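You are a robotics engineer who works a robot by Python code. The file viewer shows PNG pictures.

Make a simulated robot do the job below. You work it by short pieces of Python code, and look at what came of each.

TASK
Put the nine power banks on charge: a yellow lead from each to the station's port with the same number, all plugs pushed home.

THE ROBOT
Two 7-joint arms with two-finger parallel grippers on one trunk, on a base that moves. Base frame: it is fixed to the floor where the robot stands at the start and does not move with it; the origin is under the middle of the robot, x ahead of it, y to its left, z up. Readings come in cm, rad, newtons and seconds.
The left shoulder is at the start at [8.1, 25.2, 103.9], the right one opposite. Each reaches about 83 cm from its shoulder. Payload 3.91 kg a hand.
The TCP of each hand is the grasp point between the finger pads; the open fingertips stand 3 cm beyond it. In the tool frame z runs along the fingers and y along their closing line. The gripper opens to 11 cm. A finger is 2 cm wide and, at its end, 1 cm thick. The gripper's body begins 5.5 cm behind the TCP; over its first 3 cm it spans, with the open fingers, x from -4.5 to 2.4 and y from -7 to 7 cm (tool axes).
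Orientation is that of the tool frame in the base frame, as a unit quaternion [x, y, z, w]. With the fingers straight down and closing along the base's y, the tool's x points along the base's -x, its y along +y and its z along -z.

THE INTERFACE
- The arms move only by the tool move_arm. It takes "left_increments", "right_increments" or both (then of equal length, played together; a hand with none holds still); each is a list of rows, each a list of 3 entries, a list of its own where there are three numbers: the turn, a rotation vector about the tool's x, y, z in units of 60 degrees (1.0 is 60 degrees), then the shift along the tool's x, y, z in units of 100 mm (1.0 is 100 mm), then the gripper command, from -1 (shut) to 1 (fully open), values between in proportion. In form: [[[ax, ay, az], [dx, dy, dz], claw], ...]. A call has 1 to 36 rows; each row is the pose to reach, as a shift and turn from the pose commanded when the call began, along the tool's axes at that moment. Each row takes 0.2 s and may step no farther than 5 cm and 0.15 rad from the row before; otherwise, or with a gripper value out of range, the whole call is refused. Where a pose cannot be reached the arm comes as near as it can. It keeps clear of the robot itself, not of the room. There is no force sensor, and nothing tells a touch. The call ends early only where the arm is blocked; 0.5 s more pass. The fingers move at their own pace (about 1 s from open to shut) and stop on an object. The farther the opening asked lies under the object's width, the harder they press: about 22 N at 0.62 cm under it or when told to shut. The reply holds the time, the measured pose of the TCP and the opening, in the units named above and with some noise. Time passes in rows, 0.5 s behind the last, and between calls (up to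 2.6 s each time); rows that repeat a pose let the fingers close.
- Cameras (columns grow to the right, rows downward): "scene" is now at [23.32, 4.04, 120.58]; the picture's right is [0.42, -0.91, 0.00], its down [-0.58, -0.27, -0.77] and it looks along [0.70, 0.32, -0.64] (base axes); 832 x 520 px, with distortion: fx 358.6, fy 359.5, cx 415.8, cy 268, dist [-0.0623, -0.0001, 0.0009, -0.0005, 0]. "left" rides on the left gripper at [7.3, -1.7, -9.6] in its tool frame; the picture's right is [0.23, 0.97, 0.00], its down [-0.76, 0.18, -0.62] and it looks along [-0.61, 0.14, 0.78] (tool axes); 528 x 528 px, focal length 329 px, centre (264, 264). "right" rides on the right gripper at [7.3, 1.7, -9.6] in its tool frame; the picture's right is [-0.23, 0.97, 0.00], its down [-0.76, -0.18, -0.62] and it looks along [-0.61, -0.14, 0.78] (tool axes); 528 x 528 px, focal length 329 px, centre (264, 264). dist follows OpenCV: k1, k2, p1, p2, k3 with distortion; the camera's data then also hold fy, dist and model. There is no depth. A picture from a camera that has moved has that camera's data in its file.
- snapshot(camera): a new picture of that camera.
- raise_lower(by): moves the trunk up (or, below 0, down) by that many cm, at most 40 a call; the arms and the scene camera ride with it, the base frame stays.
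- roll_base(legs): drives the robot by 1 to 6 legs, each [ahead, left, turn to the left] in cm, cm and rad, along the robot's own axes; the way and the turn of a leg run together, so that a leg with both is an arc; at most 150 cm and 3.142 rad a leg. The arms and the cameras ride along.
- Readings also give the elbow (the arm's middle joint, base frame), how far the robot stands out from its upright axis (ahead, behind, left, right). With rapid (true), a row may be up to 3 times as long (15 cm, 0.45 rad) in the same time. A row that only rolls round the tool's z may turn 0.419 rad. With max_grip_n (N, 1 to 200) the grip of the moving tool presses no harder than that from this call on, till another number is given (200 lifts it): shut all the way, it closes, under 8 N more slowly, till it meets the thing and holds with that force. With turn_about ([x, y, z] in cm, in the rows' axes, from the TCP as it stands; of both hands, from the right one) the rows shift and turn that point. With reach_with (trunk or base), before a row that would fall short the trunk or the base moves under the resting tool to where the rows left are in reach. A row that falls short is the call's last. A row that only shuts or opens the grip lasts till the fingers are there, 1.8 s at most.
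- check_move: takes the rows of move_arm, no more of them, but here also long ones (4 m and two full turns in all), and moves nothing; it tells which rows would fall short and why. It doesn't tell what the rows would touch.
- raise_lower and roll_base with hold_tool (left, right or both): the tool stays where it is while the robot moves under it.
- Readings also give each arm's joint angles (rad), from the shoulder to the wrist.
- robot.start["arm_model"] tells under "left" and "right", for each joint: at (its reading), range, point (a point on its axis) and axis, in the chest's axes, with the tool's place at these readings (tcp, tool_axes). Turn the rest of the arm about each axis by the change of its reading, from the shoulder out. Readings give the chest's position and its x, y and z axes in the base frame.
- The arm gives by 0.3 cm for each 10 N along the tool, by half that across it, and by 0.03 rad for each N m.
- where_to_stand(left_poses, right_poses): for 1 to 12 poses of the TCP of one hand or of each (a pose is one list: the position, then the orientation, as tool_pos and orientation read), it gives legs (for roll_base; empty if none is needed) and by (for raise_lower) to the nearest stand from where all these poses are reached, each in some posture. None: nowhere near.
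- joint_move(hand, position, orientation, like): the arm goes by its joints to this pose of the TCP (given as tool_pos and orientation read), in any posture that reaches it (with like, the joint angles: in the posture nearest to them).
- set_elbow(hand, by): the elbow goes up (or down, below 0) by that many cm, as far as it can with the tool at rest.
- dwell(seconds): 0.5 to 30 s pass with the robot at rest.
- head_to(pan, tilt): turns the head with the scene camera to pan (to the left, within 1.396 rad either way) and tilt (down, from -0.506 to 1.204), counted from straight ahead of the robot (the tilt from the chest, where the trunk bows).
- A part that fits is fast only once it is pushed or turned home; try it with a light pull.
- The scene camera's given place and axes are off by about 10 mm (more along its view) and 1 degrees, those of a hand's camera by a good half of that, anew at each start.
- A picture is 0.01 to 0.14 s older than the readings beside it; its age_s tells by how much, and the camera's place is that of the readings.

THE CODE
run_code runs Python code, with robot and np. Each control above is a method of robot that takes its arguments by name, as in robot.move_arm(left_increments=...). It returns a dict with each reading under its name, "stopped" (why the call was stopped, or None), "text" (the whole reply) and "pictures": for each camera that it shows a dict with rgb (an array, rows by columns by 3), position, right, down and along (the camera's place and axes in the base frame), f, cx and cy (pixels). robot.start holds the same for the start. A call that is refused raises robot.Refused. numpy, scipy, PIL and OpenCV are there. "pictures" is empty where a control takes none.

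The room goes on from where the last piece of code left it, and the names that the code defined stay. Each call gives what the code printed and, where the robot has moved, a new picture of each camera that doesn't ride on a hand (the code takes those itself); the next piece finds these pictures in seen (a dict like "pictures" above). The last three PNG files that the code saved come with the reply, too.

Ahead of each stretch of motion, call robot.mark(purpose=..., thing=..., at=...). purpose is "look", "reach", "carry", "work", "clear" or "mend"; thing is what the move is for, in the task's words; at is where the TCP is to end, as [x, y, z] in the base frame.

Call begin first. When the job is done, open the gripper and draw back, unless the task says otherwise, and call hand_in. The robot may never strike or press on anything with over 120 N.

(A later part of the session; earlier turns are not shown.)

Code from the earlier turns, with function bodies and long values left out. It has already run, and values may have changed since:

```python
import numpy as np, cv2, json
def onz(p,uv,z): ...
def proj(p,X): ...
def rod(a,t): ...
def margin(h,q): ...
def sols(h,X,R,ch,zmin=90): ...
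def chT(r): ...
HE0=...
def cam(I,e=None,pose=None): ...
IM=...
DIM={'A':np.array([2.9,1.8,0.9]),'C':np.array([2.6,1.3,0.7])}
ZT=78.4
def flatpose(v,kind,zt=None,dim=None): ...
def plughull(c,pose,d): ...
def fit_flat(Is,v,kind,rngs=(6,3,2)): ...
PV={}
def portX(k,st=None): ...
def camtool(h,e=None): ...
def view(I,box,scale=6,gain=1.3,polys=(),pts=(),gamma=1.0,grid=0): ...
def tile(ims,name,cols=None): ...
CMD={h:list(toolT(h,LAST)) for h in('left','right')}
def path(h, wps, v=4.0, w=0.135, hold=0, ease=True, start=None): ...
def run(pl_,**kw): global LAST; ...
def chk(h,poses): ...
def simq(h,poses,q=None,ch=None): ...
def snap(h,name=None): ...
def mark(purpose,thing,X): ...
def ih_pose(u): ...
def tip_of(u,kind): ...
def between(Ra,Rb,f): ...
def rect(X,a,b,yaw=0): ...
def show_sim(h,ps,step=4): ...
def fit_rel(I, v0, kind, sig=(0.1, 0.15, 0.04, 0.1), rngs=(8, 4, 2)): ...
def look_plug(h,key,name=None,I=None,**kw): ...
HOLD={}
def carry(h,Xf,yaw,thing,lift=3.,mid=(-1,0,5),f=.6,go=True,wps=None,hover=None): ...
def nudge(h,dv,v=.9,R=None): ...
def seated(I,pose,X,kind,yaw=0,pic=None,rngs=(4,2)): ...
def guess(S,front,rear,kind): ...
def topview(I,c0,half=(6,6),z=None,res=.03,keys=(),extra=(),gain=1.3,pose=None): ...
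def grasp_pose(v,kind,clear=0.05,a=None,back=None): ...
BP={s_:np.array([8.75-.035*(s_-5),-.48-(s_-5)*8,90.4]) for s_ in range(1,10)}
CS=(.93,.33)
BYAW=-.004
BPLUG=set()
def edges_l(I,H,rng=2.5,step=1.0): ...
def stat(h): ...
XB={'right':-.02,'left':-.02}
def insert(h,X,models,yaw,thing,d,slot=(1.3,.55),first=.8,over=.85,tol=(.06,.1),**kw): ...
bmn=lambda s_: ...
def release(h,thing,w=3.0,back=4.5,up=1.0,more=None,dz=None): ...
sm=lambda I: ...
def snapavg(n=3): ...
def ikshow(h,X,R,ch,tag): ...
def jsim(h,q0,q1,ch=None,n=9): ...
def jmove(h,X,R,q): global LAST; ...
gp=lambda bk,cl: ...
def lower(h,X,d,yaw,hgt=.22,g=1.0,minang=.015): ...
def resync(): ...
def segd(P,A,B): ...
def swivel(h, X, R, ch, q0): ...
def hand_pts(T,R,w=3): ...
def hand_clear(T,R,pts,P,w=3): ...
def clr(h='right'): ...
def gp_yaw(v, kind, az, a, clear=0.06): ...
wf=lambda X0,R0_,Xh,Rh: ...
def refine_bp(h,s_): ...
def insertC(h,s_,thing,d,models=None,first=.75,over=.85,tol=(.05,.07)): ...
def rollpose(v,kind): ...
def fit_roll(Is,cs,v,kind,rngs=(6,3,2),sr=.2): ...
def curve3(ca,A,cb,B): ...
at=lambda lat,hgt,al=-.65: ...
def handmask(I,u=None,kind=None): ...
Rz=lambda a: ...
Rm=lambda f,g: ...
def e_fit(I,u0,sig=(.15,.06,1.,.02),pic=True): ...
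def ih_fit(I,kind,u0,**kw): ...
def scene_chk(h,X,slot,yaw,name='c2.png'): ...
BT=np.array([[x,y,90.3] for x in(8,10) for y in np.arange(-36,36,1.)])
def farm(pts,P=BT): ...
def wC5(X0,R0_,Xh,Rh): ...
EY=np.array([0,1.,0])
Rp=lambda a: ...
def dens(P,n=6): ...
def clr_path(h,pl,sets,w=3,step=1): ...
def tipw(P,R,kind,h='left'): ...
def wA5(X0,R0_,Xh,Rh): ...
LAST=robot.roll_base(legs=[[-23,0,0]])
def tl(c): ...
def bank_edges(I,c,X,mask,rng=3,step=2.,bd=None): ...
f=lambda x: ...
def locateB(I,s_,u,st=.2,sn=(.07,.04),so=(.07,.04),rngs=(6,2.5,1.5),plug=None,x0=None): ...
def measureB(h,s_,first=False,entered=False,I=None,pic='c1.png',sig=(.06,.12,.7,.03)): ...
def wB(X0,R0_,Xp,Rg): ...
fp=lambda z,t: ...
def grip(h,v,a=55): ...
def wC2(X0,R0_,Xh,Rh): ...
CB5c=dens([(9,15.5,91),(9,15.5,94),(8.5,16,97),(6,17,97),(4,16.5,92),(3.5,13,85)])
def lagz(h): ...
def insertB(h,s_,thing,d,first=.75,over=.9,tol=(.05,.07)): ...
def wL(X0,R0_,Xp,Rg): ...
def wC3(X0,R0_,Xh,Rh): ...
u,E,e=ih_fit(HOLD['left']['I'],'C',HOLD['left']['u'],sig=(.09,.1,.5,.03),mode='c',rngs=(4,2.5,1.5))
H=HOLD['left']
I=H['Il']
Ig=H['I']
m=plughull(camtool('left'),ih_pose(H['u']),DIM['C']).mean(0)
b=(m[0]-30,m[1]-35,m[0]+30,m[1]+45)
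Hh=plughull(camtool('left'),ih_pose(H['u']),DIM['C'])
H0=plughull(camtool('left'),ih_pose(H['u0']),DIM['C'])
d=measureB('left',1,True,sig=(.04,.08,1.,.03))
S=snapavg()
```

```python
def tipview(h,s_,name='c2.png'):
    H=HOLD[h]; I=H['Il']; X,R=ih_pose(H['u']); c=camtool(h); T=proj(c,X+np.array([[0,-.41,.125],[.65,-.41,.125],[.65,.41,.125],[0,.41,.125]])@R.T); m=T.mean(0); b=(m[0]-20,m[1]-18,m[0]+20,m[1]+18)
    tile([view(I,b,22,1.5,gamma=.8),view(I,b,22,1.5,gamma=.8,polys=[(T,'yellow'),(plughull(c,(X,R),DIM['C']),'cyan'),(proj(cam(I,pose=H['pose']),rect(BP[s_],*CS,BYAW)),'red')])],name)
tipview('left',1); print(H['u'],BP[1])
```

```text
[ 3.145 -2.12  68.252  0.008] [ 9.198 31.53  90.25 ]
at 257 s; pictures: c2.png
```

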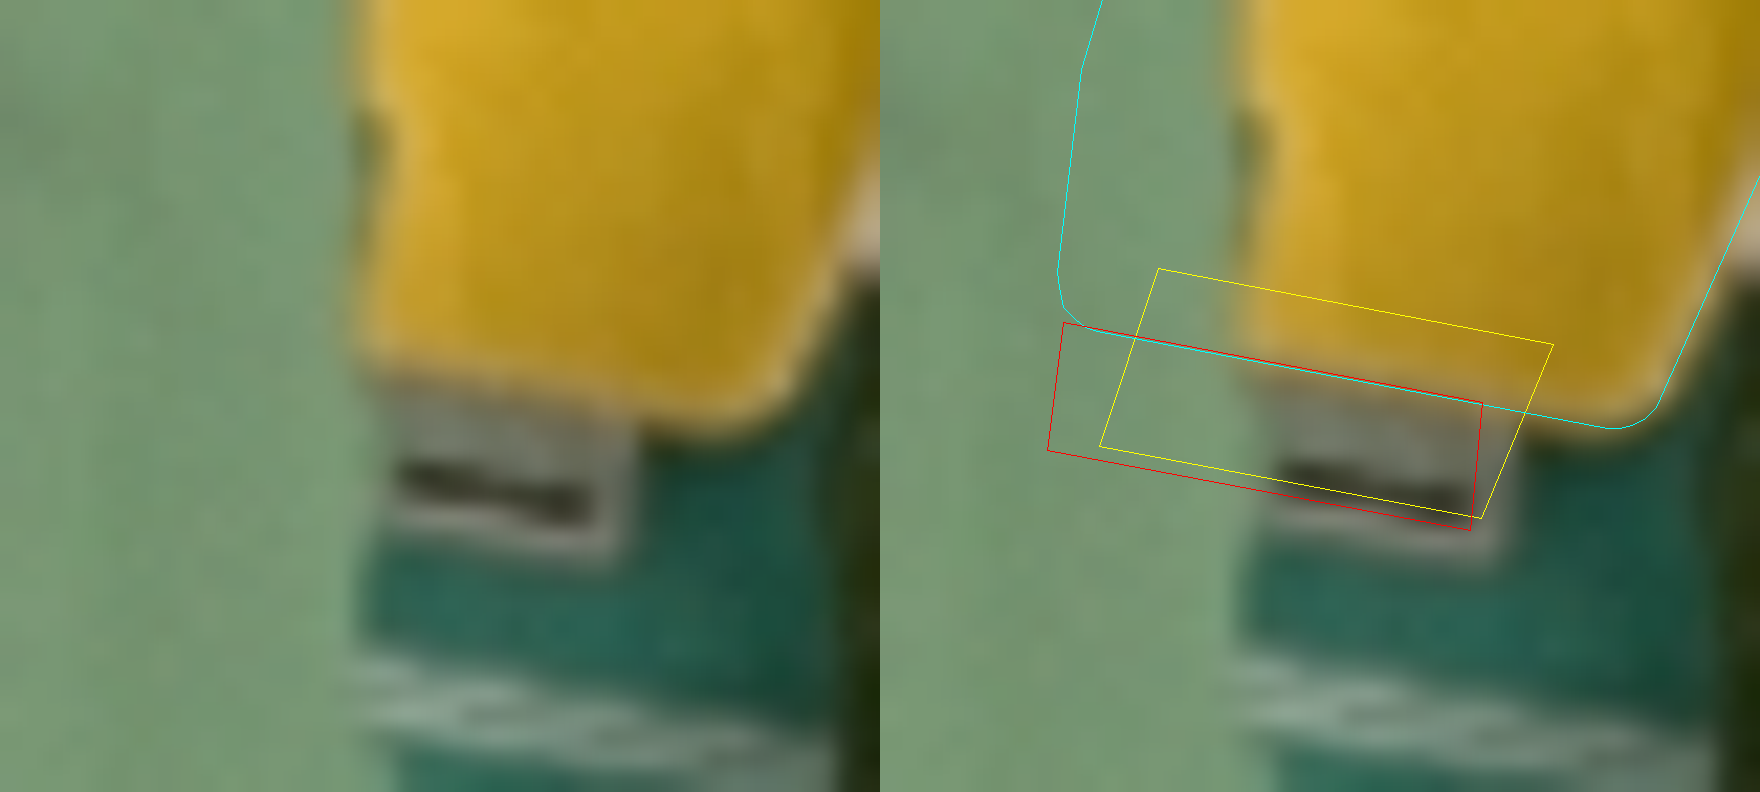

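```python
H['u0']=H['u'].copy(); XB['left']=-.05
nudge('left',[.13,0,-.05]); d=measureB('left',1); tipview('left',1,'c3.png')
ok=insertB('left',1,'small plug of the lead for power bank 3, into power bank 3',d,tol=(.04,.07)); XB['left']=-.02
```

```text
L t 257.6 [ 6.36 31.51 93.35] lag [-0.14 -0.    0.03] w 1.2 q [ 1.7  0.9 -1.7  1.6  0.1 -0.7 -1.6] elz 111
  TIP-SOCKET [-0.067 -0.044  0.235]  axis [-0.035  0.001] yaw 0.001 | du [ 0.03 -0.    0.18  0.01] e0.29 n77 | corr [-0.12 -0.    0.21] 0.1 {1: (23, 9), 2: (70, 48), 3: (17, 0)} offs {1: [0.0, 0.01], 2: [0.0, -0.0], 3: [-0.0, -0.0]}
L t 258.8 [ 6.44 31.57 92.92] lag [-0.07  0.04  0.58] w 1.2 q [ 1.7  0.9 -1.7  1.6  0.1 -0.7 -1.5] elz 111
  TIP-SOCKET [-0.062  0.041 -0.15 ] rel depth -0.17 axis [-0.023  0.001] yaw 0.003 | du [0.02 0.01 0.55 0.01] e0.31 n77 | corr [-0.15  0.05  0.22] 0.08 {1: (25, 0), 2: (71, 48), 3: (13, 0)} offs {1: [0.08, 0.04], 2: [-0.0, 0.0], 3: [0.0, -0.0]}
L t 259.7 [ 6.41 31.51 92.5 ] lag [-0.1  -0.01  0.92] w 1.2 q [ 1.7  0.9 -1.7  1.5  0.  -0.7 -1.5] elz 110
  TIP-SOCKET [-0.075  0.021 -0.534] rel depth -0.57 axis [-0.013  0.002] yaw 0.005 | du [ 0.02 -0.    0.28  0.01] e0.33 n87 | corr [-0.13  0.07  0.23] 0.08 {1: (27, 0), 2: (72, 48), 3: (9, 0)} offs {1: [0.12, 0.03], 2: [-0.0, 0.0], 3: [0.0, -0.0]}
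lag 0.92
L t 260.7 [ 6.37 31.57 92.5 ] lag [-0.14  0.05  0.  ] w 1.2 q [ 1.7  0.9 -1.7  1.6  0.1 -0.7 -1.6] elz 111
  TIP-SOCKET [-0.08   0.02  -0.542] rel depth -0.59 axis [-0.035  0.001] yaw 0.002 | du [0.01 0.   0.26 0.  ] e0.28 n82 | corr [-0.12  0.03  0.28] 0.09 {1: (27, 0), 2: (71, 48), 3: (10, 0)} offs {1: [0.03, 0.04], 2: [-0.0, 0.0], 3: [0.0, -0.0]}
HOME -0.534 -0.542 -0.59
at 261 s; pictures: scene, c3.png, c1.png
```

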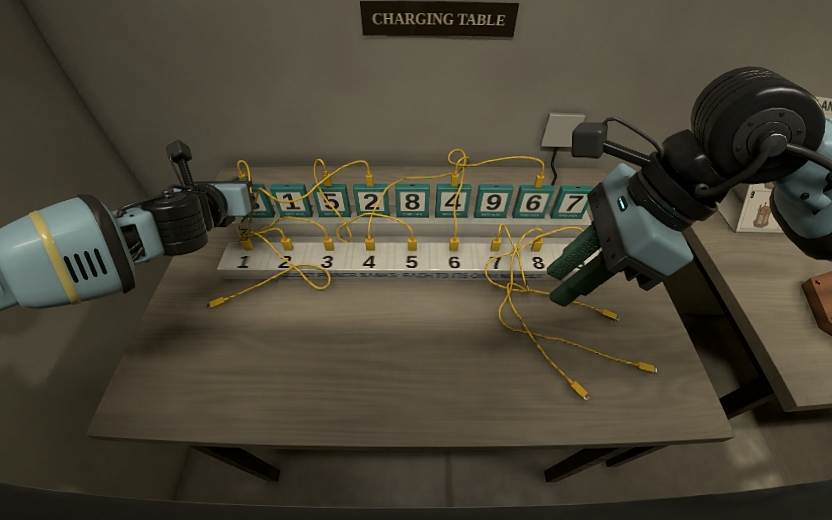

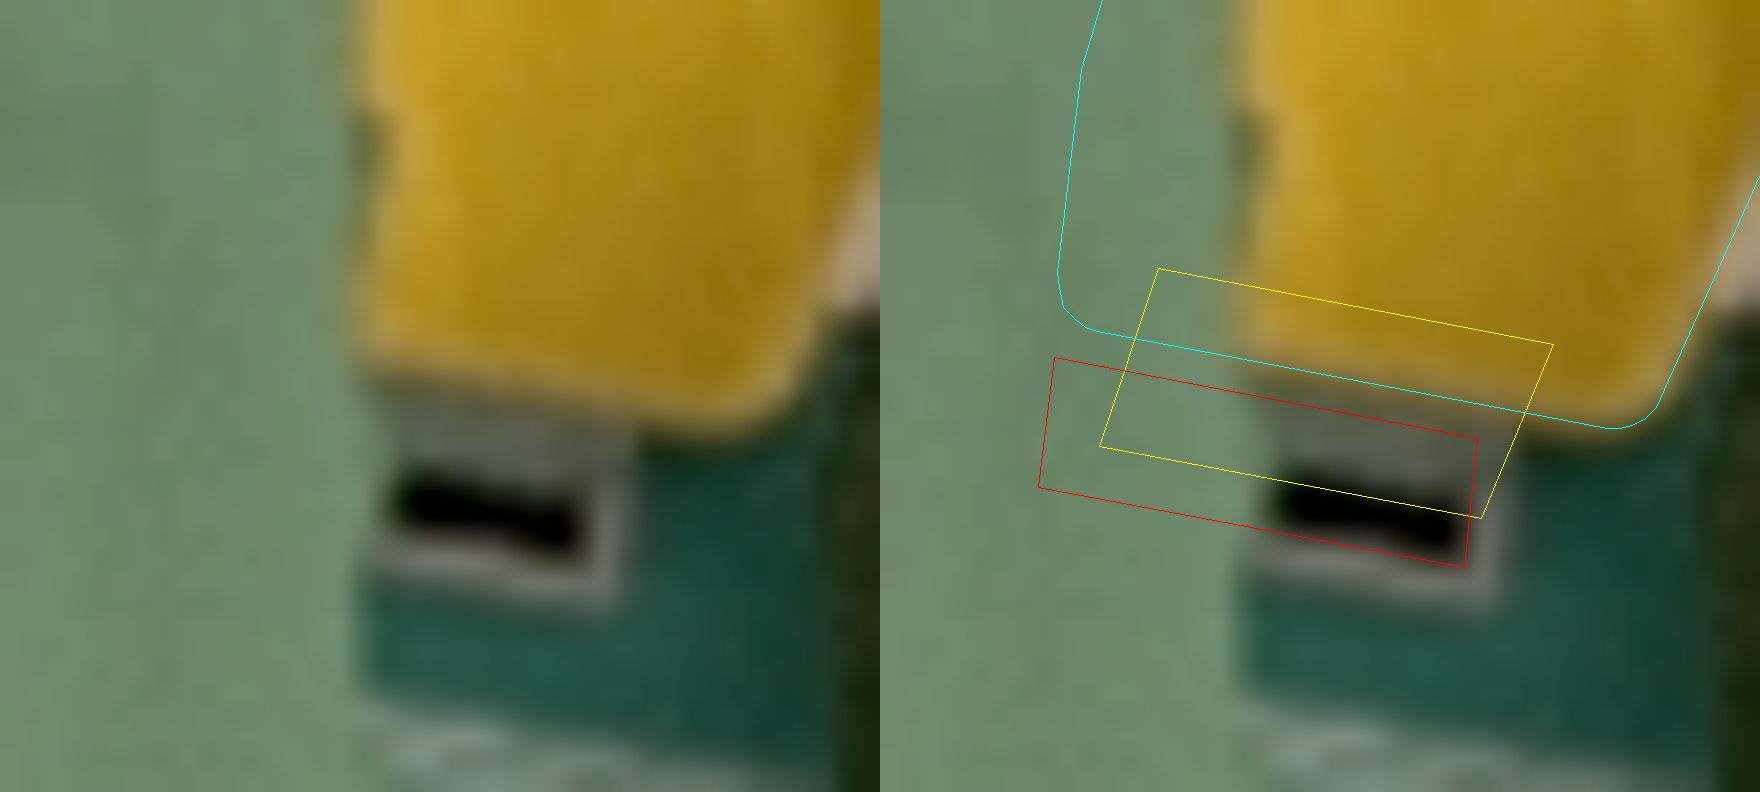

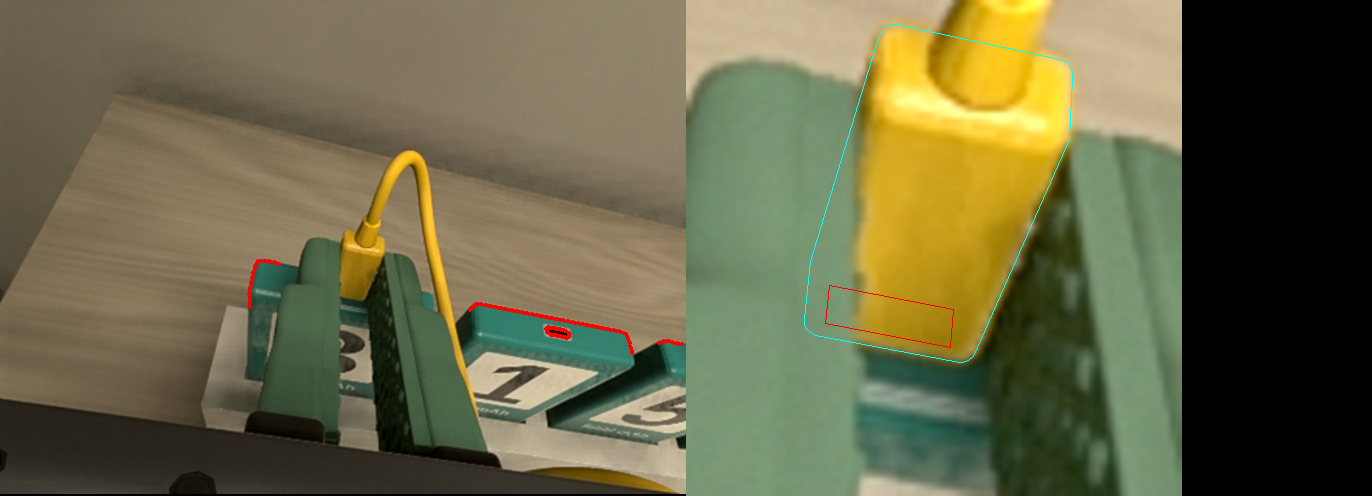

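```python
BPLUG.add(1); S=snapavg(); IM['S30']=S
v=guess(S,(209,305),(223,299),'C'); v2,Es,e=fit_flat([S],v,'C',(4,2,2)); print(v2,e,fit_roll([S],[cam(S)],np.r_[v2,0],'C',rngs=(3,2))); PV['La_C']=v2
tile([topview(S,(-7,28),(13,8),res=.02,keys=['La_C'],gain=1.6)],'c1.png')
ch=chT(LAST); q0=np.array(LAST['left_joint angles']); print(q0)
for a in(55,60,65):
    Xg,Rg=grasp_pose(PV['La_C'],'C',a=a); print(a,Xg.round(1),'cam',(Xg+Rg@HE0['left'][0]).round(1),[(round(m_,2),q.round(1),el.round(0)) for m_,q,el in sols('left',Xg,Rg,ch)])
cs=cam(S)
for uv in((240,293),(260,284),(280,273),(295,266),(312,264),(329,277),(320,288),(275,247)): print(uv,[onz(cs,uv,z).round(1).tolist() for z in(78.5,80.5,82.5,84.5)])
```

```text
[-10.198  36.769   2.103] 0.4851120756949821 (array([-10.21 ,  36.79 ,   2.062,  -0.116]), np.float64(0.39194139336986994))
[ 1.728  0.867 -1.707  1.55   0.093 -0.674 -1.557]
55 [-8.7 34.3 81.2] cam [-1.4 25.3 84.8] [(np.float64(0.35), array([ 1.8,  0.5, -1.9,  1.1, -1.7,  1.7, -0.4]), array([-28.,  38., 111.])), (np.float64(0.26), array([ 1.7,  0.5, -1.8,  1.1,  1.3, -1.7,  2.7]), array([-28.,  38., 109.]))]
60 [-8.8 34.4 81.2] cam [-1.7 25.8 85.9] [(np.float64(0.4), array([ 1.8,  0.5, -1.9,  1.1, -1.7,  1.6, -0.4]), array([-28.,  40., 111.])), (np.float64(0.27), array([ 1.7,  0.6, -1.6,  1.1,  1.2, -1.7,  2.7]), array([-30.,  40., 108.]))]
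65 [-8.9 34.6 81.3] cam [-2.  26.3 86.9] [(np.float64(0.45), array([ 1.8,  0.6, -1.9,  1.2, -1.8,  1.6, -0.4]), array([-29.,  42., 111.])), (np.float64(0.28), array([ 1.6,  0.6, -1.5,  1.2,  1.2, -1.7,  2.7]), array([-31.,  42., 107.]))]
(240, 293) [[-7.5, 32.0, 78.5], [-8.9, 30.8, 80.5], [-10.2, 29.6, 82.5], [-11.6, 28.4, 84.5]]
(260, 284) [[-5.4, 28.7, 78.5], [-6.9, 27.6, 80.5], [-8.3, 26.5, 82.5], [-9.7, 25.5, 84.5]]
(280, 273) [[-2.8, 25.4, 78.5], [-4.3, 24.4, 80.5], [-5.8, 23.5, 82.5], [-7.4, 22.6, 84.5]]
(295, 266) [[-1.0, 22.8, 78.5], [-2.6, 21.9, 80.5], [-4.2, 21.1, 82.5], [-5.8, 20.2, 84.5]]
(312, 264) [[-0.5, 19.5, 78.5], [-2.1, 18.7, 80.5], [-3.7, 18.0, 82.5], [-5.4, 17.3, 84.5]]
(329, 277) [[-3.7, 15.6, 78.5], [-5.2, 15.0, 80.5], [-6.7, 14.4, 82.5], [-8.2, 13.8, 84.5]]
(320, 288) [[-6.3, 16.9, 78.5], [-7.7, 16.3, 80.5], [-9.1, 15.7, 82.5], [-10.5, 15.0, 84.5]]
(275, 247) [[4.0, 28.0, 78.5], [2.2, 27.0, 80.5], [0.4, 26.0, 82.5], [-1.3, 24.9, 84.5]]
at 261 s; pictures: c1.png
```

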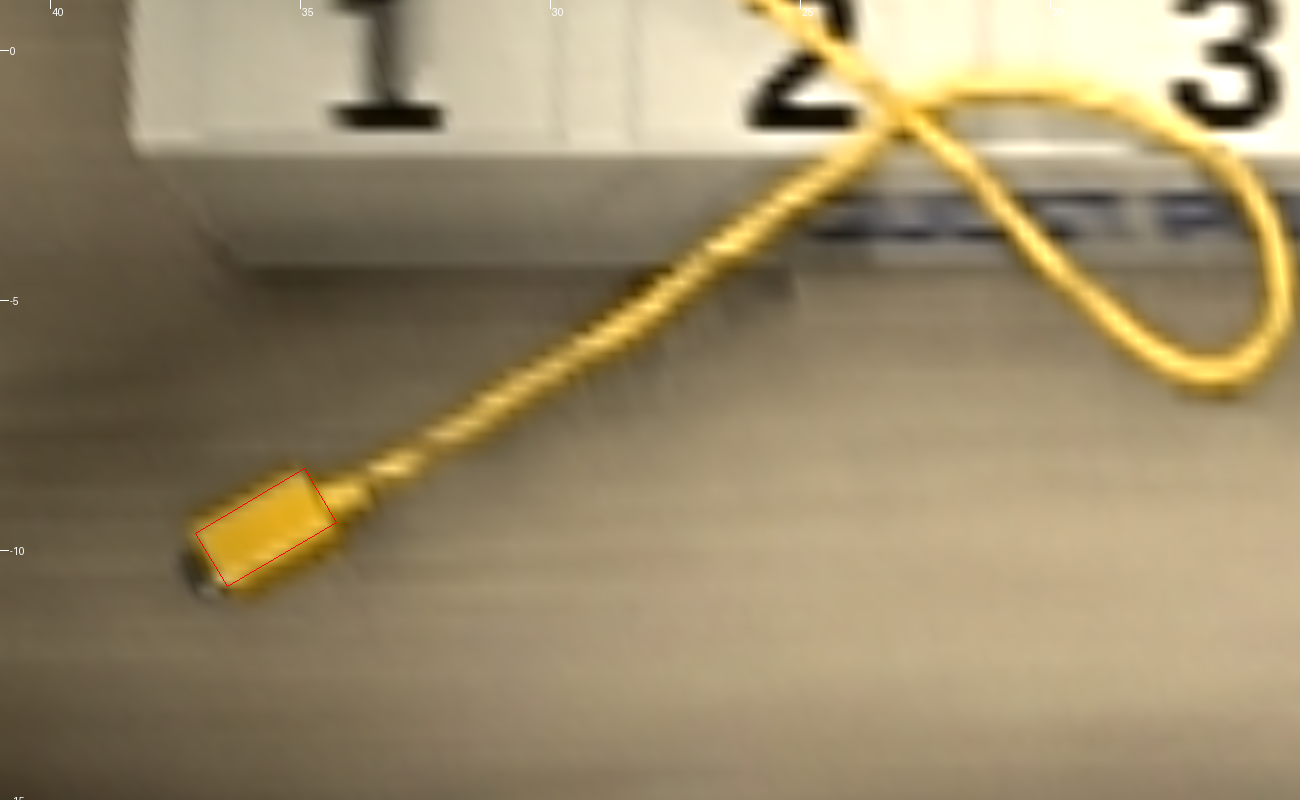

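```python
X,R=CMD['left']; AZ=1.76
Xg,Rg,vv=gp_yaw(np.r_[PV['La_C'],0],'C',AZ,58); print(Xg,(Xg+Rg@HE0['left'][0]).round(1)); Xp=Xg+[0,0,2.5]-1.2*Rg[:,2]
more=[(np.array([-8.,33,99.]),rod(EY,.25)@R,3.2)]
pp=path('left',[(X-2.2*R[:,2]+[0,0,.2],R,2.8),(X-4.5*R[:,2]+[0,0,1.],R,2.8)]+more,v=2.8,start=(X,R,2.8)); show_sim('left',pp); qa=simq('left',pp)[-1][0]
Xj=Xp+[-2.5,0,9]
sw=swivel('left',Xj,Rg,ch,[1.8,.6,-1.9,1.3,-1.7,1.7,-.6]); qj,pts=min(sw,key=lambda a:abs(a[1][3][2]-114)); print(Xj,qj,margin('left',qj))
jsim('left',qa,qj,n=11)
```

```text
[-9.15  34.245 81.213] [-5.3 23.5 85.5]
rows 8 max err 0.0 min margin 0.38 max dq 0.11 end q [ 1.72  1.23 -1.47  2.14  0.6  -1.01 -1.96] el [-44.  55. 114.] wr [-23.  33. 111.] | every row is in reach
[-11.53   33.62   93.731] [ 1.863  0.742 -1.615  1.618 -1.94   1.94  -0.535] 0.06720510066787821
0.0 tip [-6. 33. 97.] cam [-11.  35. 111.] wr [-23.  33. 111.] el [-44.  55. 114.]
0.1 tip [ -2.  28. 102.] cam [-10.  32. 114.] wr [-21.  32. 110.] el [-43.  55. 113.]
0.2 tip [ -1.  21. 106.] cam [-10.  29. 116.] wr [-20.  32. 110.] el [-41.  54. 113.]
0.3 tip [ -3.  16. 108.] cam [-10.  25. 117.] wr [-18.  31. 110.] el [-40.  53. 113.]
0.4 tip [ -7.  11. 107.] cam [-11.  22. 116.] wr [-17.  30. 110.] el [-38.  52. 113.]
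0.5 tip [-10.   9. 103.] cam [-12.  18. 114.] wr [-16.  29. 110.] el [-37.  51. 113.]
0.6 tip [-13.  10.  97.] cam [-13.  16. 111.] wr [-14.  28. 110.] el [-36.  50. 113.]
0.7 tip [-15.  14.  92.] cam [-13.  16. 107.] wr [-13.  27. 110.] el [-35.  49. 113.]
0.8 tip [-15.  21.  89.] cam [-12.  17. 102.] wr [-12.  26. 110.] el [-33.  48. 113.]
0.9 tip [-13.  28.  88.] cam [-10.  19.  99.] wr [-11.  25. 110.] el [-32.  47. 114.]
1.0 tip [-12.  35.  91.] cam [-8. 23. 98.] wr [-10.  24. 110.] el [-31.  45. 114.]
at 261 s; pictures: scene
```

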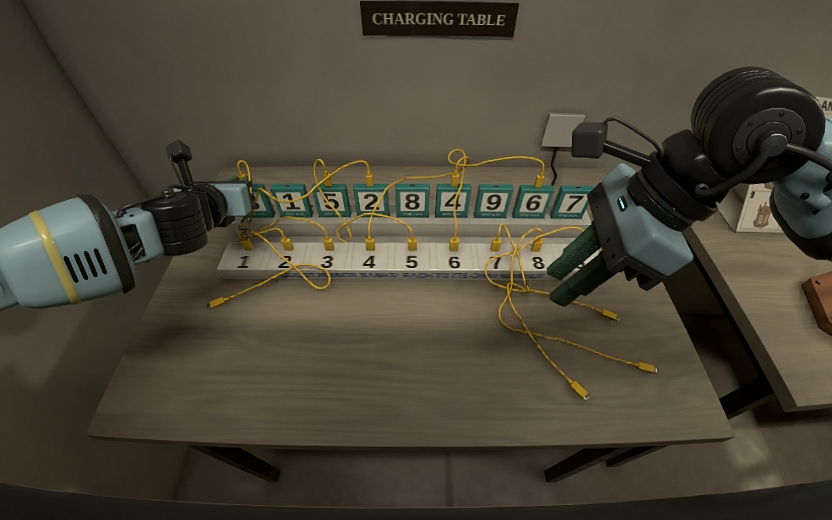

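```python
more=[(np.array([-5.,32.5,99.]),R,3.2)]
pp=path('left',[(X-2.2*R[:,2]+[0,0,.2],R,2.8),(X-4.5*R[:,2]+[0,0,1.],R,2.8)]+more,v=2.8,start=(X,R,2.8)); show_sim('left',pp); qa=simq('left',pp)[-1][0]
for f_,Xj in((.5,np.array([-10.,30,96])),(.65,np.array([-10.,30,95]))):
    Rj=between(R,Rg,f_); sw=swivel('left',Xj,Rj,ch,[1.8,.9,-1.7,1.7,-2.2,1.4,.4]); qj,pts=min(sw,key=lambda a:abs(a[1][3][2]-113)); print(Xj,qj,margin('left',qj))
    jsim('left',qa,qj,n=7)
    pl=path('left',[(Xp+[-.6,-.5,4],between(Rj,Rg,.85),3.2),(Xp,Rg,3.2)],start=(Xj,Rj,3.2)); o=simq('left',pl,q=qj); print([round(margin('left',a[0]),2) for a in o],o[-1][0].round(2))
```

```text
rows 7 max err 0.0 min margin 0.43 max dq 0.1 end q [ 1.58  1.18 -1.43  2.08  0.18 -0.91 -1.74] el [-43.  55. 111.] wr [-22.  33. 107.] | every row is in reach
[-10.  30.  96.] [ 1.755  1.034 -1.411  1.986 -2.074  1.373  0.234] 0.5273744155939508
0.0 tip [-2. 32. 98.] cam [-11.  34. 110.] wr [-22.  33. 107.] el [-43.  55. 111.]
0.17 tip [ -1.  24. 105.] cam [-11.  31. 114.] wr [-22.  32. 108.] el [-43.  54. 112.]
0.33 tip [ -5.  16. 108.] cam [-12.  27. 115.] wr [-21.  31. 109.] el [-42.  54. 112.]
0.5 tip [-10.  12. 105.] cam [-13.  22. 115.] wr [-20.  31. 110.] el [-41.  54. 112.]
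0.67 tip [-13.  13.  99.] cam [-13.  20. 112.] wr [-19.  30. 111.] el [-40.  53. 112.]
0.83 tip [-12.  20.  94.] cam [-11.  21. 108.] wr [-19.  30. 112.] el [-39.  53. 113.]
1.0 tip [-9. 30. 93.] cam [ -8.  26. 107.] wr [-18.  29. 113.] el [-39.  52. 113.]
[np.float64(0.55), np.float64(0.59), np.float64(0.55), np.float64(0.52), np.float64(0.49), np.float64(0.45), np.float64(0.42), np.float64(0.4), np.float64(0.39), np.float64(0.39)] [ 1.9   0.6  -1.95  1.39 -1.86  1.62 -0.53]
[-10.  30.  95.] [ 1.786  0.917 -1.433  1.852 -1.981  1.571 -0.011] 0.43635791705908744
0.0 tip [-2. 32. 98.] cam [-11.  34. 110.] wr [-22.  33. 107.] el [-43.  55. 111.]
0.17 tip [ -1.  23. 105.] cam [-11.  30. 113.] wr [-21.  32. 108.] el [-42.  54. 111.]
0.33 tip [ -5.  15. 107.] cam [-11.  25. 115.] wr [-20.  31. 109.] el [-41.  53. 112.]
0.5 tip [-10.  10. 104.] cam [-12.  21. 114.] wr [-18.  30. 110.] el [-39.  52. 112.]
0.67 tip [-13.  12.  97.] cam [-12.  18. 110.] wr [-17.  29. 111.] el [-38.  52. 112.]
0.83 tip [-12.  20.  92.] cam [-10.  19. 106.] wr [-16.  28. 112.] el [-37.  51. 113.]
1.0 tip [-9. 30. 92.] cam [ -7.  24. 105.] wr [-15.  27. 113.] el [-35.  50. 113.]
[np.float64(0.48), np.float64(0.47), np.float64(0.45), np.float64(0.43), np.float64(0.41), np.float64(0.39), np.float64(0.39), np.float64(0.39)] [ 1.9   0.6  -1.95  1.39 -1.86  1.62 -0.53]
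at 261 s; pictures: scene
```

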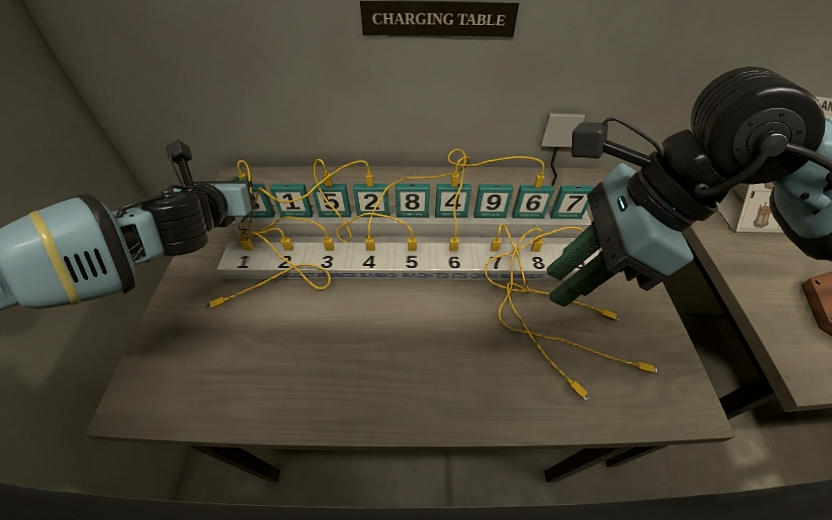

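```python
release('left','small plug of the lead for power bank 3',w=2.8,more=more,dz=0); I=snap('left','L31')
Xj=np.array([-10.,30,96]); Rj=between(R,Rg,.5); ch=chT(LAST); sw=swivel('left',Xj,Rj,ch,[1.8,.9,-1.7,1.7,-2.2,1.4,.4]); qj,pts=min(sw,key=lambda a:abs(a[1][3][2]-113))
mark('reach','small plug of the lead for power bank 1',Xg); jmove('left',Xj,Rj,qj)
I2=snap('left','L32'); tile([view(I,(0,0,528,380),1.8,1.2),view(I2,(0,0,528,380),1.8,1.2)],'c1.png')
```

```text
L t 263.1 [-5.26 32.59 99.13] lag [-0.26  0.09  0.13] w 3.3 q [ 1.8  1.2 -1.7  2.1  0.2 -0.9 -1.6] elz 114
L t 267.0 [-10.01  30.07  95.99] lag [-0.01  0.07 -0.01] w 3.3 q [ 1.7  1.  -1.4  2.  -2.1  1.4  0.2] elz 112
at 267 s; pictures: scene, c1.png
```

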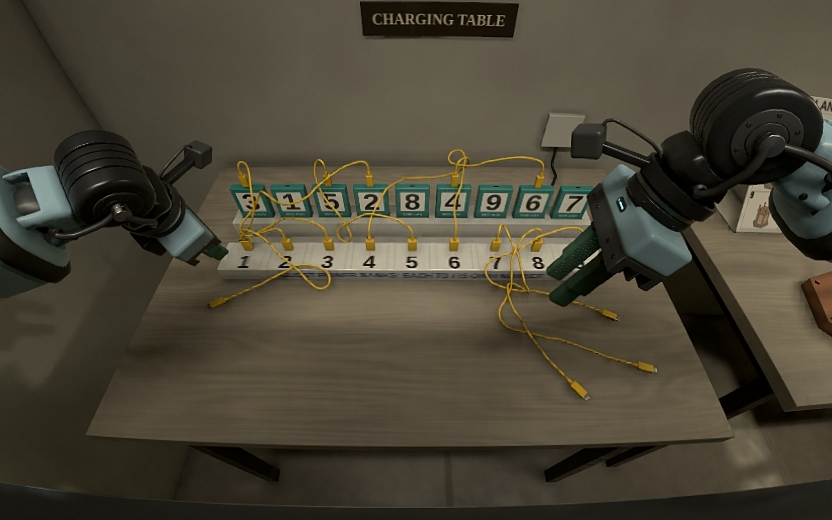

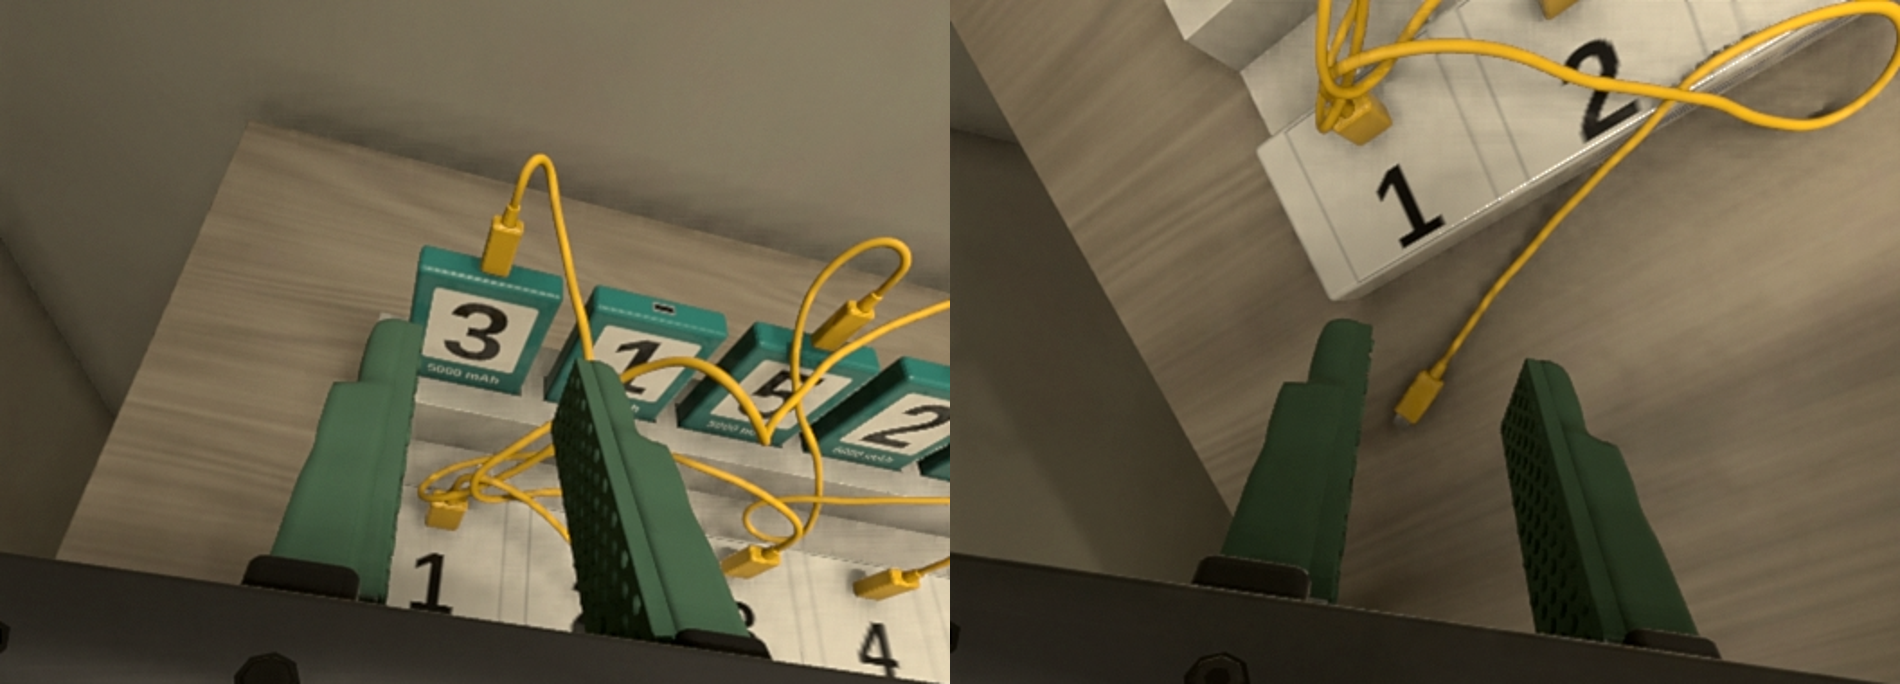

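```python
S=snapavg(); IM['S32']=S; I2=IM['L32']
P1=curve3(cam(I2),[(219,36),(245,27),(278,25),(310,30),(344,42),(375,50),(405,54),(440,60),(472,69)],cam(S),[(240,230),(247,230),(255,232),(265,239),(275,247),(285,257),(295,267),(305,278),(313,286),(320,288),(327,284)]); print(P1.round(1))
v,E,e=fit_rel(I2,PV['La_C'],'C',sig=(.3,.3,.15,.05)); print(v,e); print(fit_roll([I2,S],[cam(I2),cam(S)],np.r_[v[:3],0],'C',rngs=(3,2))); PV['La_C']=v[:3].copy()
x,im=seated(IM['L31'],None,BP[1],'C',BYAW); print(x)
Xg,Rg,vv=gp_yaw(np.r_[PV['La_C'],0],'C',AZ,58); Xp=Xg+[0,0,2.5]-1.2*Rg[:,2]
pl=path('left',[(Xp+[-.6,-.5,4],between(Rj,Rg,.85),3.2),(Xp,Rg,3.2)]); show_sim('left',pl); CL1=dens(P1)
AP=np.vstack([dens([portX(k)+[-.4,0,0],portX(k)+[-.4,0,3.5]]) for k in(1,2,3)]); clr_path('left',pl+[(Xg,Rg,3.2)],[CL1,AP],step=2); print((Xg+Rg@HE0['left'][0]).round(1))
```

```text
[[ 0.6 30.4 87.1]
 [ 0.1 28.9 87.3]
 [-0.9 27.4 87.7]
 [-2.1 26.1 88.2]
 [-3.9 25.2 90.4]
 [-5.  24.3 91.4]
 [-5.7 23.5 91.5]
 [-6.5 22.5 91.4]
 [-6.9 19.  83.3]]
[-10.308  36.843   2.062   0.011] 0.4443079330262339
(array([-10.298,  36.809,   2.059,   0.14 ]), np.float64(0.3764504760986281))
[ 0.005 -0.004 -0.058]
rows 10 max err 0.0 min margin 0.39 max dq 0.09 end q [ 1.9   0.61 -1.95  1.4  -1.86  1.62 -0.52] el [-29.  42. 114.] wr [ -7.  24. 101.] | every row is in reach
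[-10.   30.2  96. ] [ 1.8  1.  -1.5  2.  -2.   1.4  0.2] elz 114 [np.float64(6.0), np.float64(11.6)] maxx -4.2 minz 92.1
[-10.   31.2  95. ] [ 1.9  1.  -1.6  1.9 -1.9  1.5  0. ] elz 116 [np.float64(7.3), np.float64(10.6)] maxx -3.2 minz 91.3
[-9.9 32.1 92.8] [ 2.   0.9 -1.8  1.7 -1.9  1.5 -0.2] elz 117 [np.float64(7.8), np.float64(9.1)] maxx -2.7 minz 89.2
[-9.8 32.9 89.9] [ 2.   0.8 -1.9  1.6 -1.8  1.6 -0.3] elz 116 [np.float64(3.2), np.float64(7.9)] maxx -2.8 minz 86.5
[-9.4 33.6 85.7] [ 1.9  0.6 -1.9  1.4 -1.8  1.6 -0.5] elz 114 [np.float64(0.0), np.float64(5.3)] maxx -2.6 minz 82.6
[-9.3 34.3 81.2] [ 1.8  0.6 -1.9  1.3 -1.9  1.6 -0.5] elz 111 [np.float64(-0.0), np.float64(3.5)] maxx -2.5 minz 78.1
[-5.5 23.5 85.5]
at 267 s; pictures: scene
```

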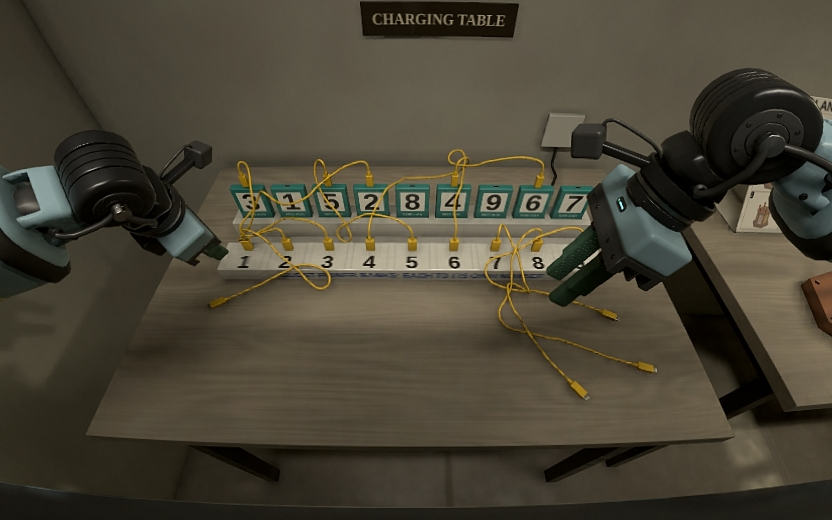

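```python
AZ=1.73; Xg,Rg,vv=gp_yaw(np.r_[PV['La_C'],0],'C',AZ,60); Xp=Xg+[0,0,2.5]-1.2*Rg[:,2]
pl=path('left',[(Xp+[-1.2,-.5,4],between(Rj,Rg,.85),3.2),(Xp,Rg,3.2)]); show_sim('left',pl)
if 'every row' in chk('left',pl):
    run({'left':pl}); I,v=look_plug('left','La_C',sig=(.2,.2,.08,.06)); print(fit_roll([I],[cam(I)],np.r_[v[:3],0],'C',rngs=(3,2)))
```

```text
rows 10 max err 0.0 min margin 0.41 max dq 0.1 end q [ 1.9   0.64 -1.93  1.43 -1.87  1.6  -0.55] el [-29.  43. 114.] wr [ -8.  24. 101.] | every row is in reach
L t 269.5 [-9.44 33.71 84.69] lag [-0.17 -0.06 -0.08] w 3.3 q [ 1.7  0.7 -1.7  1.4 -2.   1.7 -0.6] elz 110
La_C prior [-10.308  36.843   2.062] hand [-10.286  36.451   2.076   0.265] med 0.59 127
(array([-10.287,  36.525,   2.072,   0.22 ]), np.float64(0.543288035246309))
at 269 s; pictures: scene, c1.png
```

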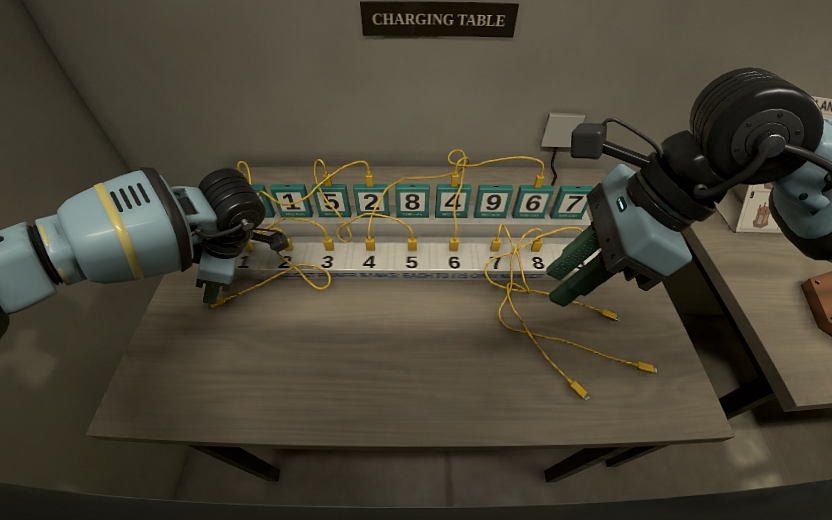

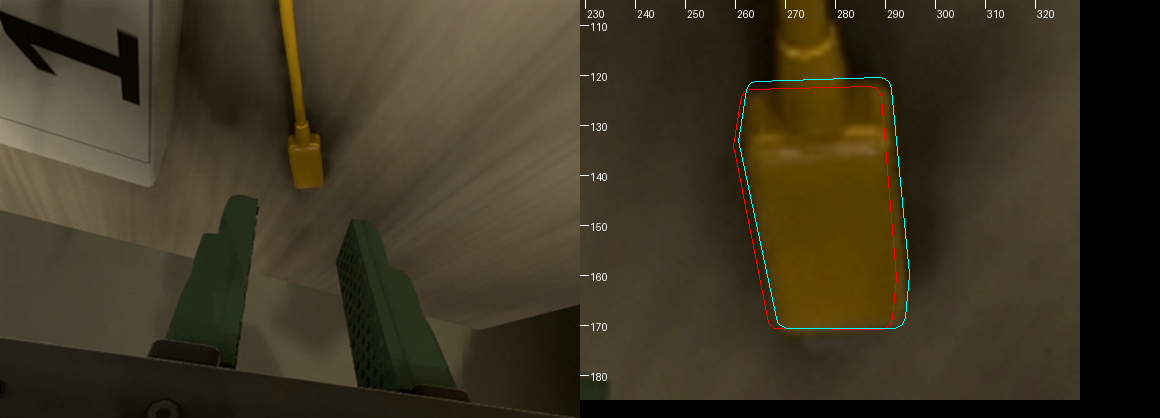

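```python
Is=[I]+[snap('left') for _ in range(3)]; I.rgb=np.mean([J.rgb for J in Is],0).astype(np.uint8); IM['L33']=I; c=cam(I)
v,E,e=fit_rel(I,PV['La_C'],'C',sig=(.2,.2,.08,.01)); print(v,e); H1=plughull(c,flatpose(v,'C'),DIM['C']); m=H1.mean(0)
Xg,Rg,vv=gp_yaw(np.r_[v[:3],0],'C',AZ,60); fp=lambda z,t:np.array([Xg+Rg@[x,s*(1.65+t),z] for s,x in((1,1),(1,-1),(-1,-1),(-1,1))])
b=(m[0]-30,m[1]-45,m[0]+30,m[1]+40); tile([view(I,b,9,2.4,gamma=.9),view(I,b,9,2.4,gamma=.9,polys=[(H1,'cyan')],pts=[(E,'red')]),topview(I,(-9.5,35.5),(4,4),z=ZT+.5,res=.013,gain=2.2,extra=[fp(3,0),fp(3,1.05)])],'c1.png')
```

```text
[-10.399  36.751   2.088   0.005] 0.8367380892296843
at 269 s; pictures: c1.png
```

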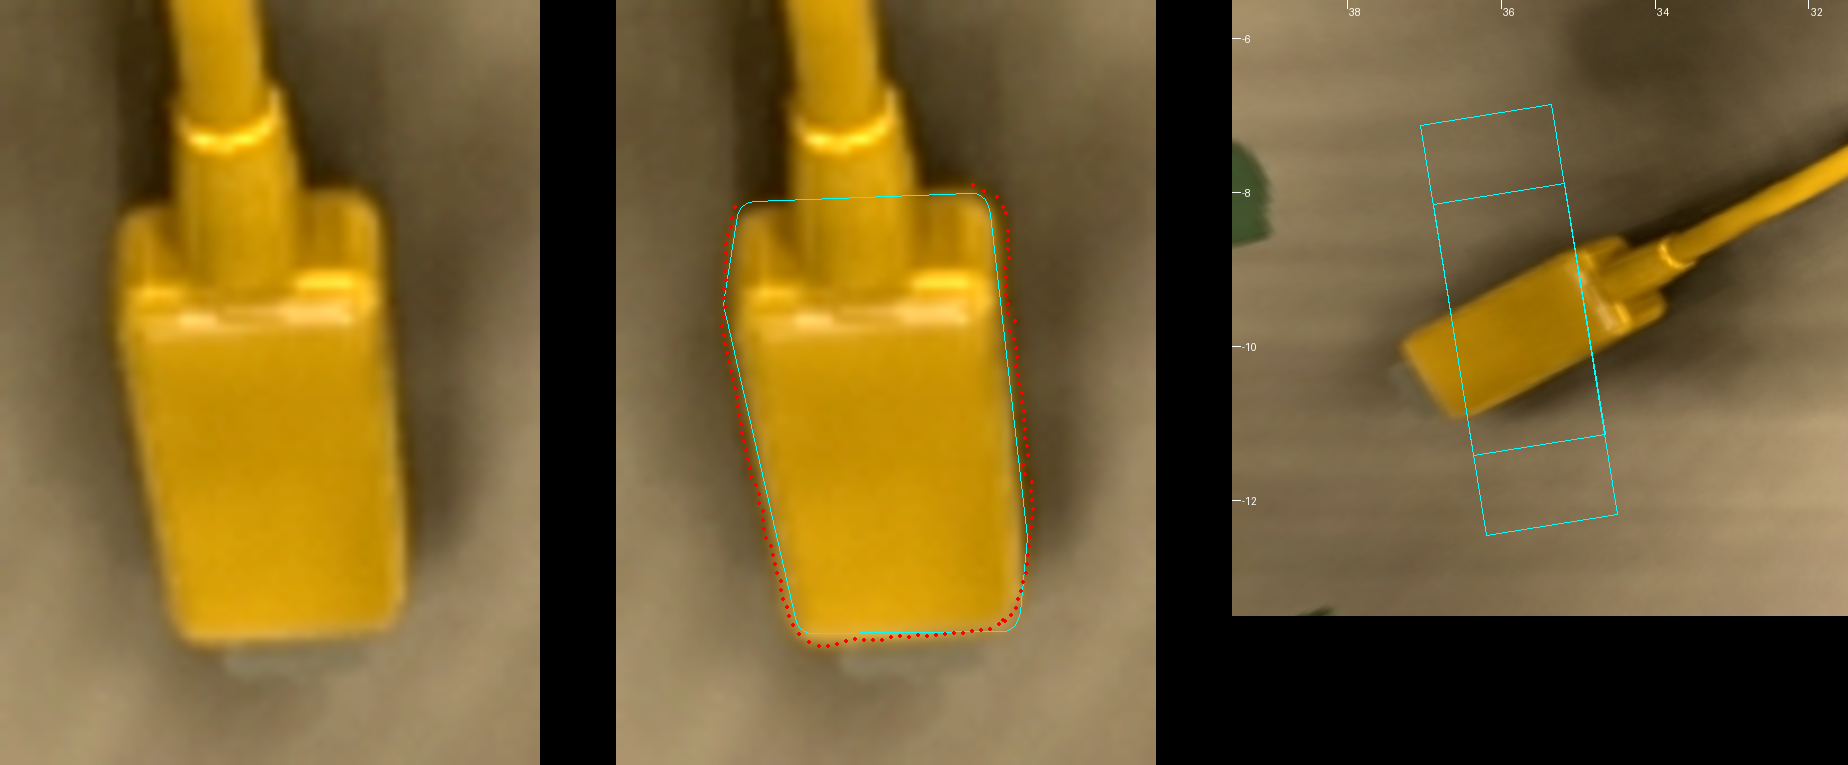

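```python
I=grip('left',vv,a=60)
Is=[I]+[snap('left') for _ in range(3)]; I.rgb=np.mean([J.rgb for J in Is],0).astype(np.uint8); u=HOLD['left']['u']; Hh=plughull(camtool('left'),ih_pose(u),DIM['C']); m=Hh.mean(0)
tile([view(I,(0,0,528,380),1.4,1.5),view(I,(m[0]-40,m[1]-40,m[0]+40,m[1]+40),7,2,gamma=.85,polys=[(Hh,'cyan')])],'c1.png')
```

```text
L t 271.1 [-9.35 34.22 81.2 ] lag [-0.02 -0.1  -0.08] w 1.19 q [ 1.7  0.6 -1.7  1.4 -2.1  1.7 -0.6] elz 108
in hand [ 3.205 -2.249 59.888  0.   ] lateral 0.06
at 271 s; pictures: scene, c1.png
```

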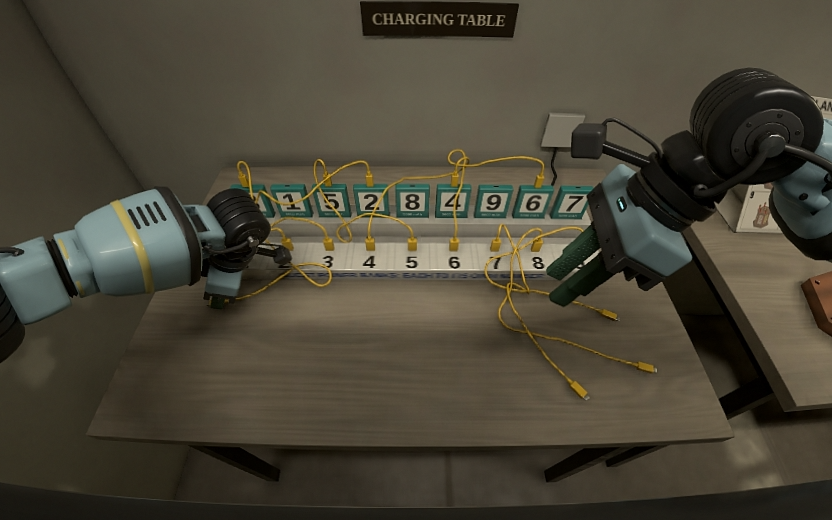

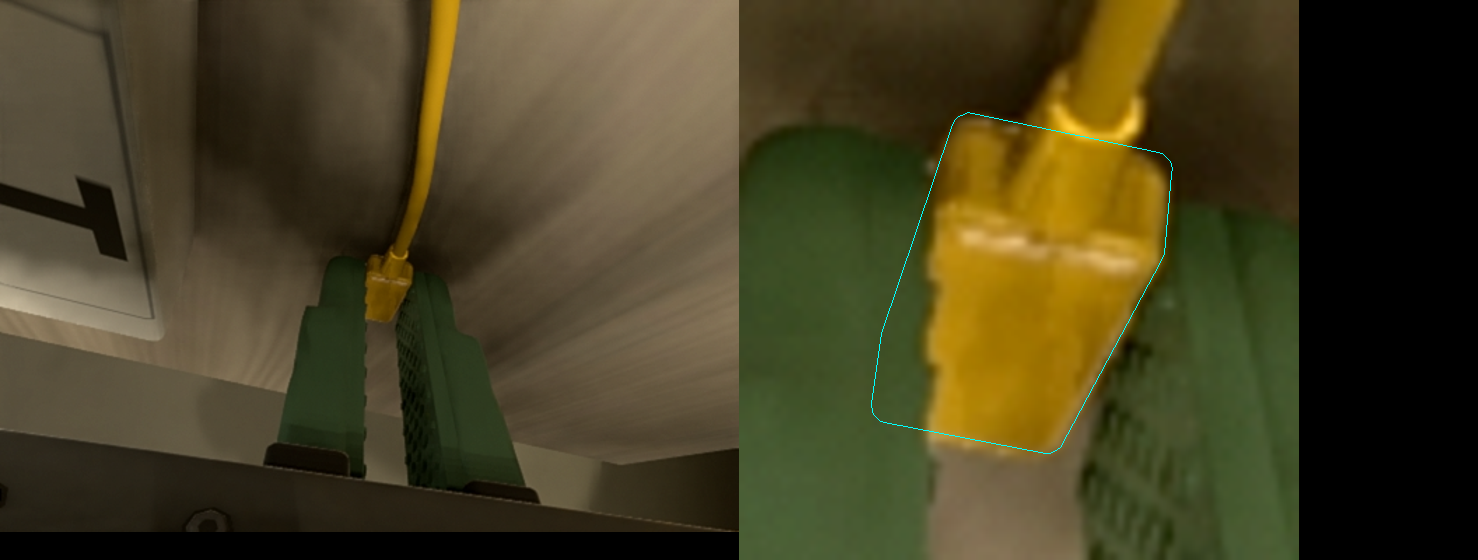

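```python
P2=curve3(cam(IM['L31']),[(350,208),(375,201),(400,212),(415,228),(426,246),(450,210),(490,183)],cam(IM['S30']),[(258,185),(266,189),(275,196),(287,200),(300,197),(315,186),(330,174),(345,165)]); print(P2.round(1))
HOLD['left']['u']=HOLD['left']['u']+[.03,.03,0,0]
def wC1(X0,R0_,Xh,Rh):
    b=lambda f:between(R0_,Rh,f)
    return [(X0+[-.3,0,4],R0_,None),(tipw((-11,32,88),b(.25),'C'),b(.25),None),(tipw((-5,26.5,94),b(.65),'C'),b(.65),None),(tipw((5,23.8,95),b(.95),'C'),b(.95),None)]
ps=carry('left',BP[2],BYAW,'',wps=wC1,go=False); CB3=dens([(9.2,31.5,91),(9.2,31.5,95),(9.5,30.3,96.3),(8,28.5,94),(4,29,91),(0,31,87)]); clr_path('left',ps,[BT,dens(P2),CB3,CB5c],w=1.2,step=2)
```

```text
[[ 7.6 23.9 87.6]
 [ 4.4 24.4 92.1]
 [ 5.6 21.2 90.2]
 [ 2.8 21.6 92.2]
 [ 1.5 21.2 92.8]
 [ 0.  23.6 97.4]
 [ 7.5 15.4 93.2]]
rows 20 max err 0.0 min margin 0.08 max dq 0.14 end q [ 1.78  0.72 -1.65  1.58 -2.78  0.87  1.39] el [-31.  45. 111.] wr [-10.  24. 105.] | every row is in reach
[-9.7 34.3 85.6] [ 1.9  0.7 -1.9  1.5 -1.9  1.6 -0.5] elz 114 [np.float64(11.3), np.float64(4.0), np.float64(4.2), np.float64(8.6)] maxx -3.1 minz 82.5
[-10.4  32.   89.4] [ 2.   0.8 -1.9  1.6 -1.8  1.6 -0.3] elz 116 [np.float64(12.6), np.float64(4.8), np.float64(8.2), np.float64(9.5)] maxx -3.5 minz 85.9
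[-10.7  29.5  91.9] [ 2.   0.8 -1.8  1.8 -1.9  1.5 -0.1] elz 116 [np.float64(14.9), np.float64(5.4), np.float64(8.4), np.float64(10.6)] maxx -3.5 minz 88.3
[-10.   28.1  94.4] [ 2.   0.9 -1.7  1.9 -1.9  1.4  0.1] elz 117 [np.float64(15.2), np.float64(8.0), np.float64(9.0), np.float64(12.4)] maxx -3.2 minz 90.7
[-8.5 27.  96.7] [ 2.   0.9 -1.6  1.9 -2.   1.3  0.3] elz 116 [np.float64(14.1), np.float64(7.4), np.float64(9.6), np.float64(14.7)] maxx -2.6 minz 92.9
[-6.6 26.  98.1] [ 1.9  0.9 -1.6  1.9 -2.1  1.2  0.5] elz 116 [np.float64(12.9), np.float64(4.9), np.float64(9.4), np.float64(12.2)] maxx -2.1 minz 94.4
[-4.2 25.  98.4] [ 1.9  0.9 -1.6  1.9 -2.3  1.1  0.7] elz 115 [np.float64(11.2), np.float64(2.0), np.float64(8.2), np.float64(9.4)] maxx -0.7 minz 94.9
[-0.6 24.2 98.6] [ 1.8  0.9 -1.6  1.9 -2.5  1.   1. ] elz 114 [np.float64(8.9), np.float64(0.0), np.float64(6.3), np.float64(6.2)] maxx 2.7 minz 95.5
[ 4.2 23.6 97.6] [ 1.8  0.8 -1.6  1.7 -2.7  0.9  1.3] elz 112 [np.float64(5.2), np.float64(1.2), np.float64(3.5), np.float64(4.5)] maxx 7.4 minz 95.1
[ 6.5 23.5 95.2] [ 1.8  0.7 -1.7  1.6 -2.8  0.9  1.4] elz 111 [np.float64(2.6), np.float64(-0.2), np.float64(2.9), np.float64(4.3)] maxx 9.6 minz 92.8
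at 271 s; pictures: scene
```

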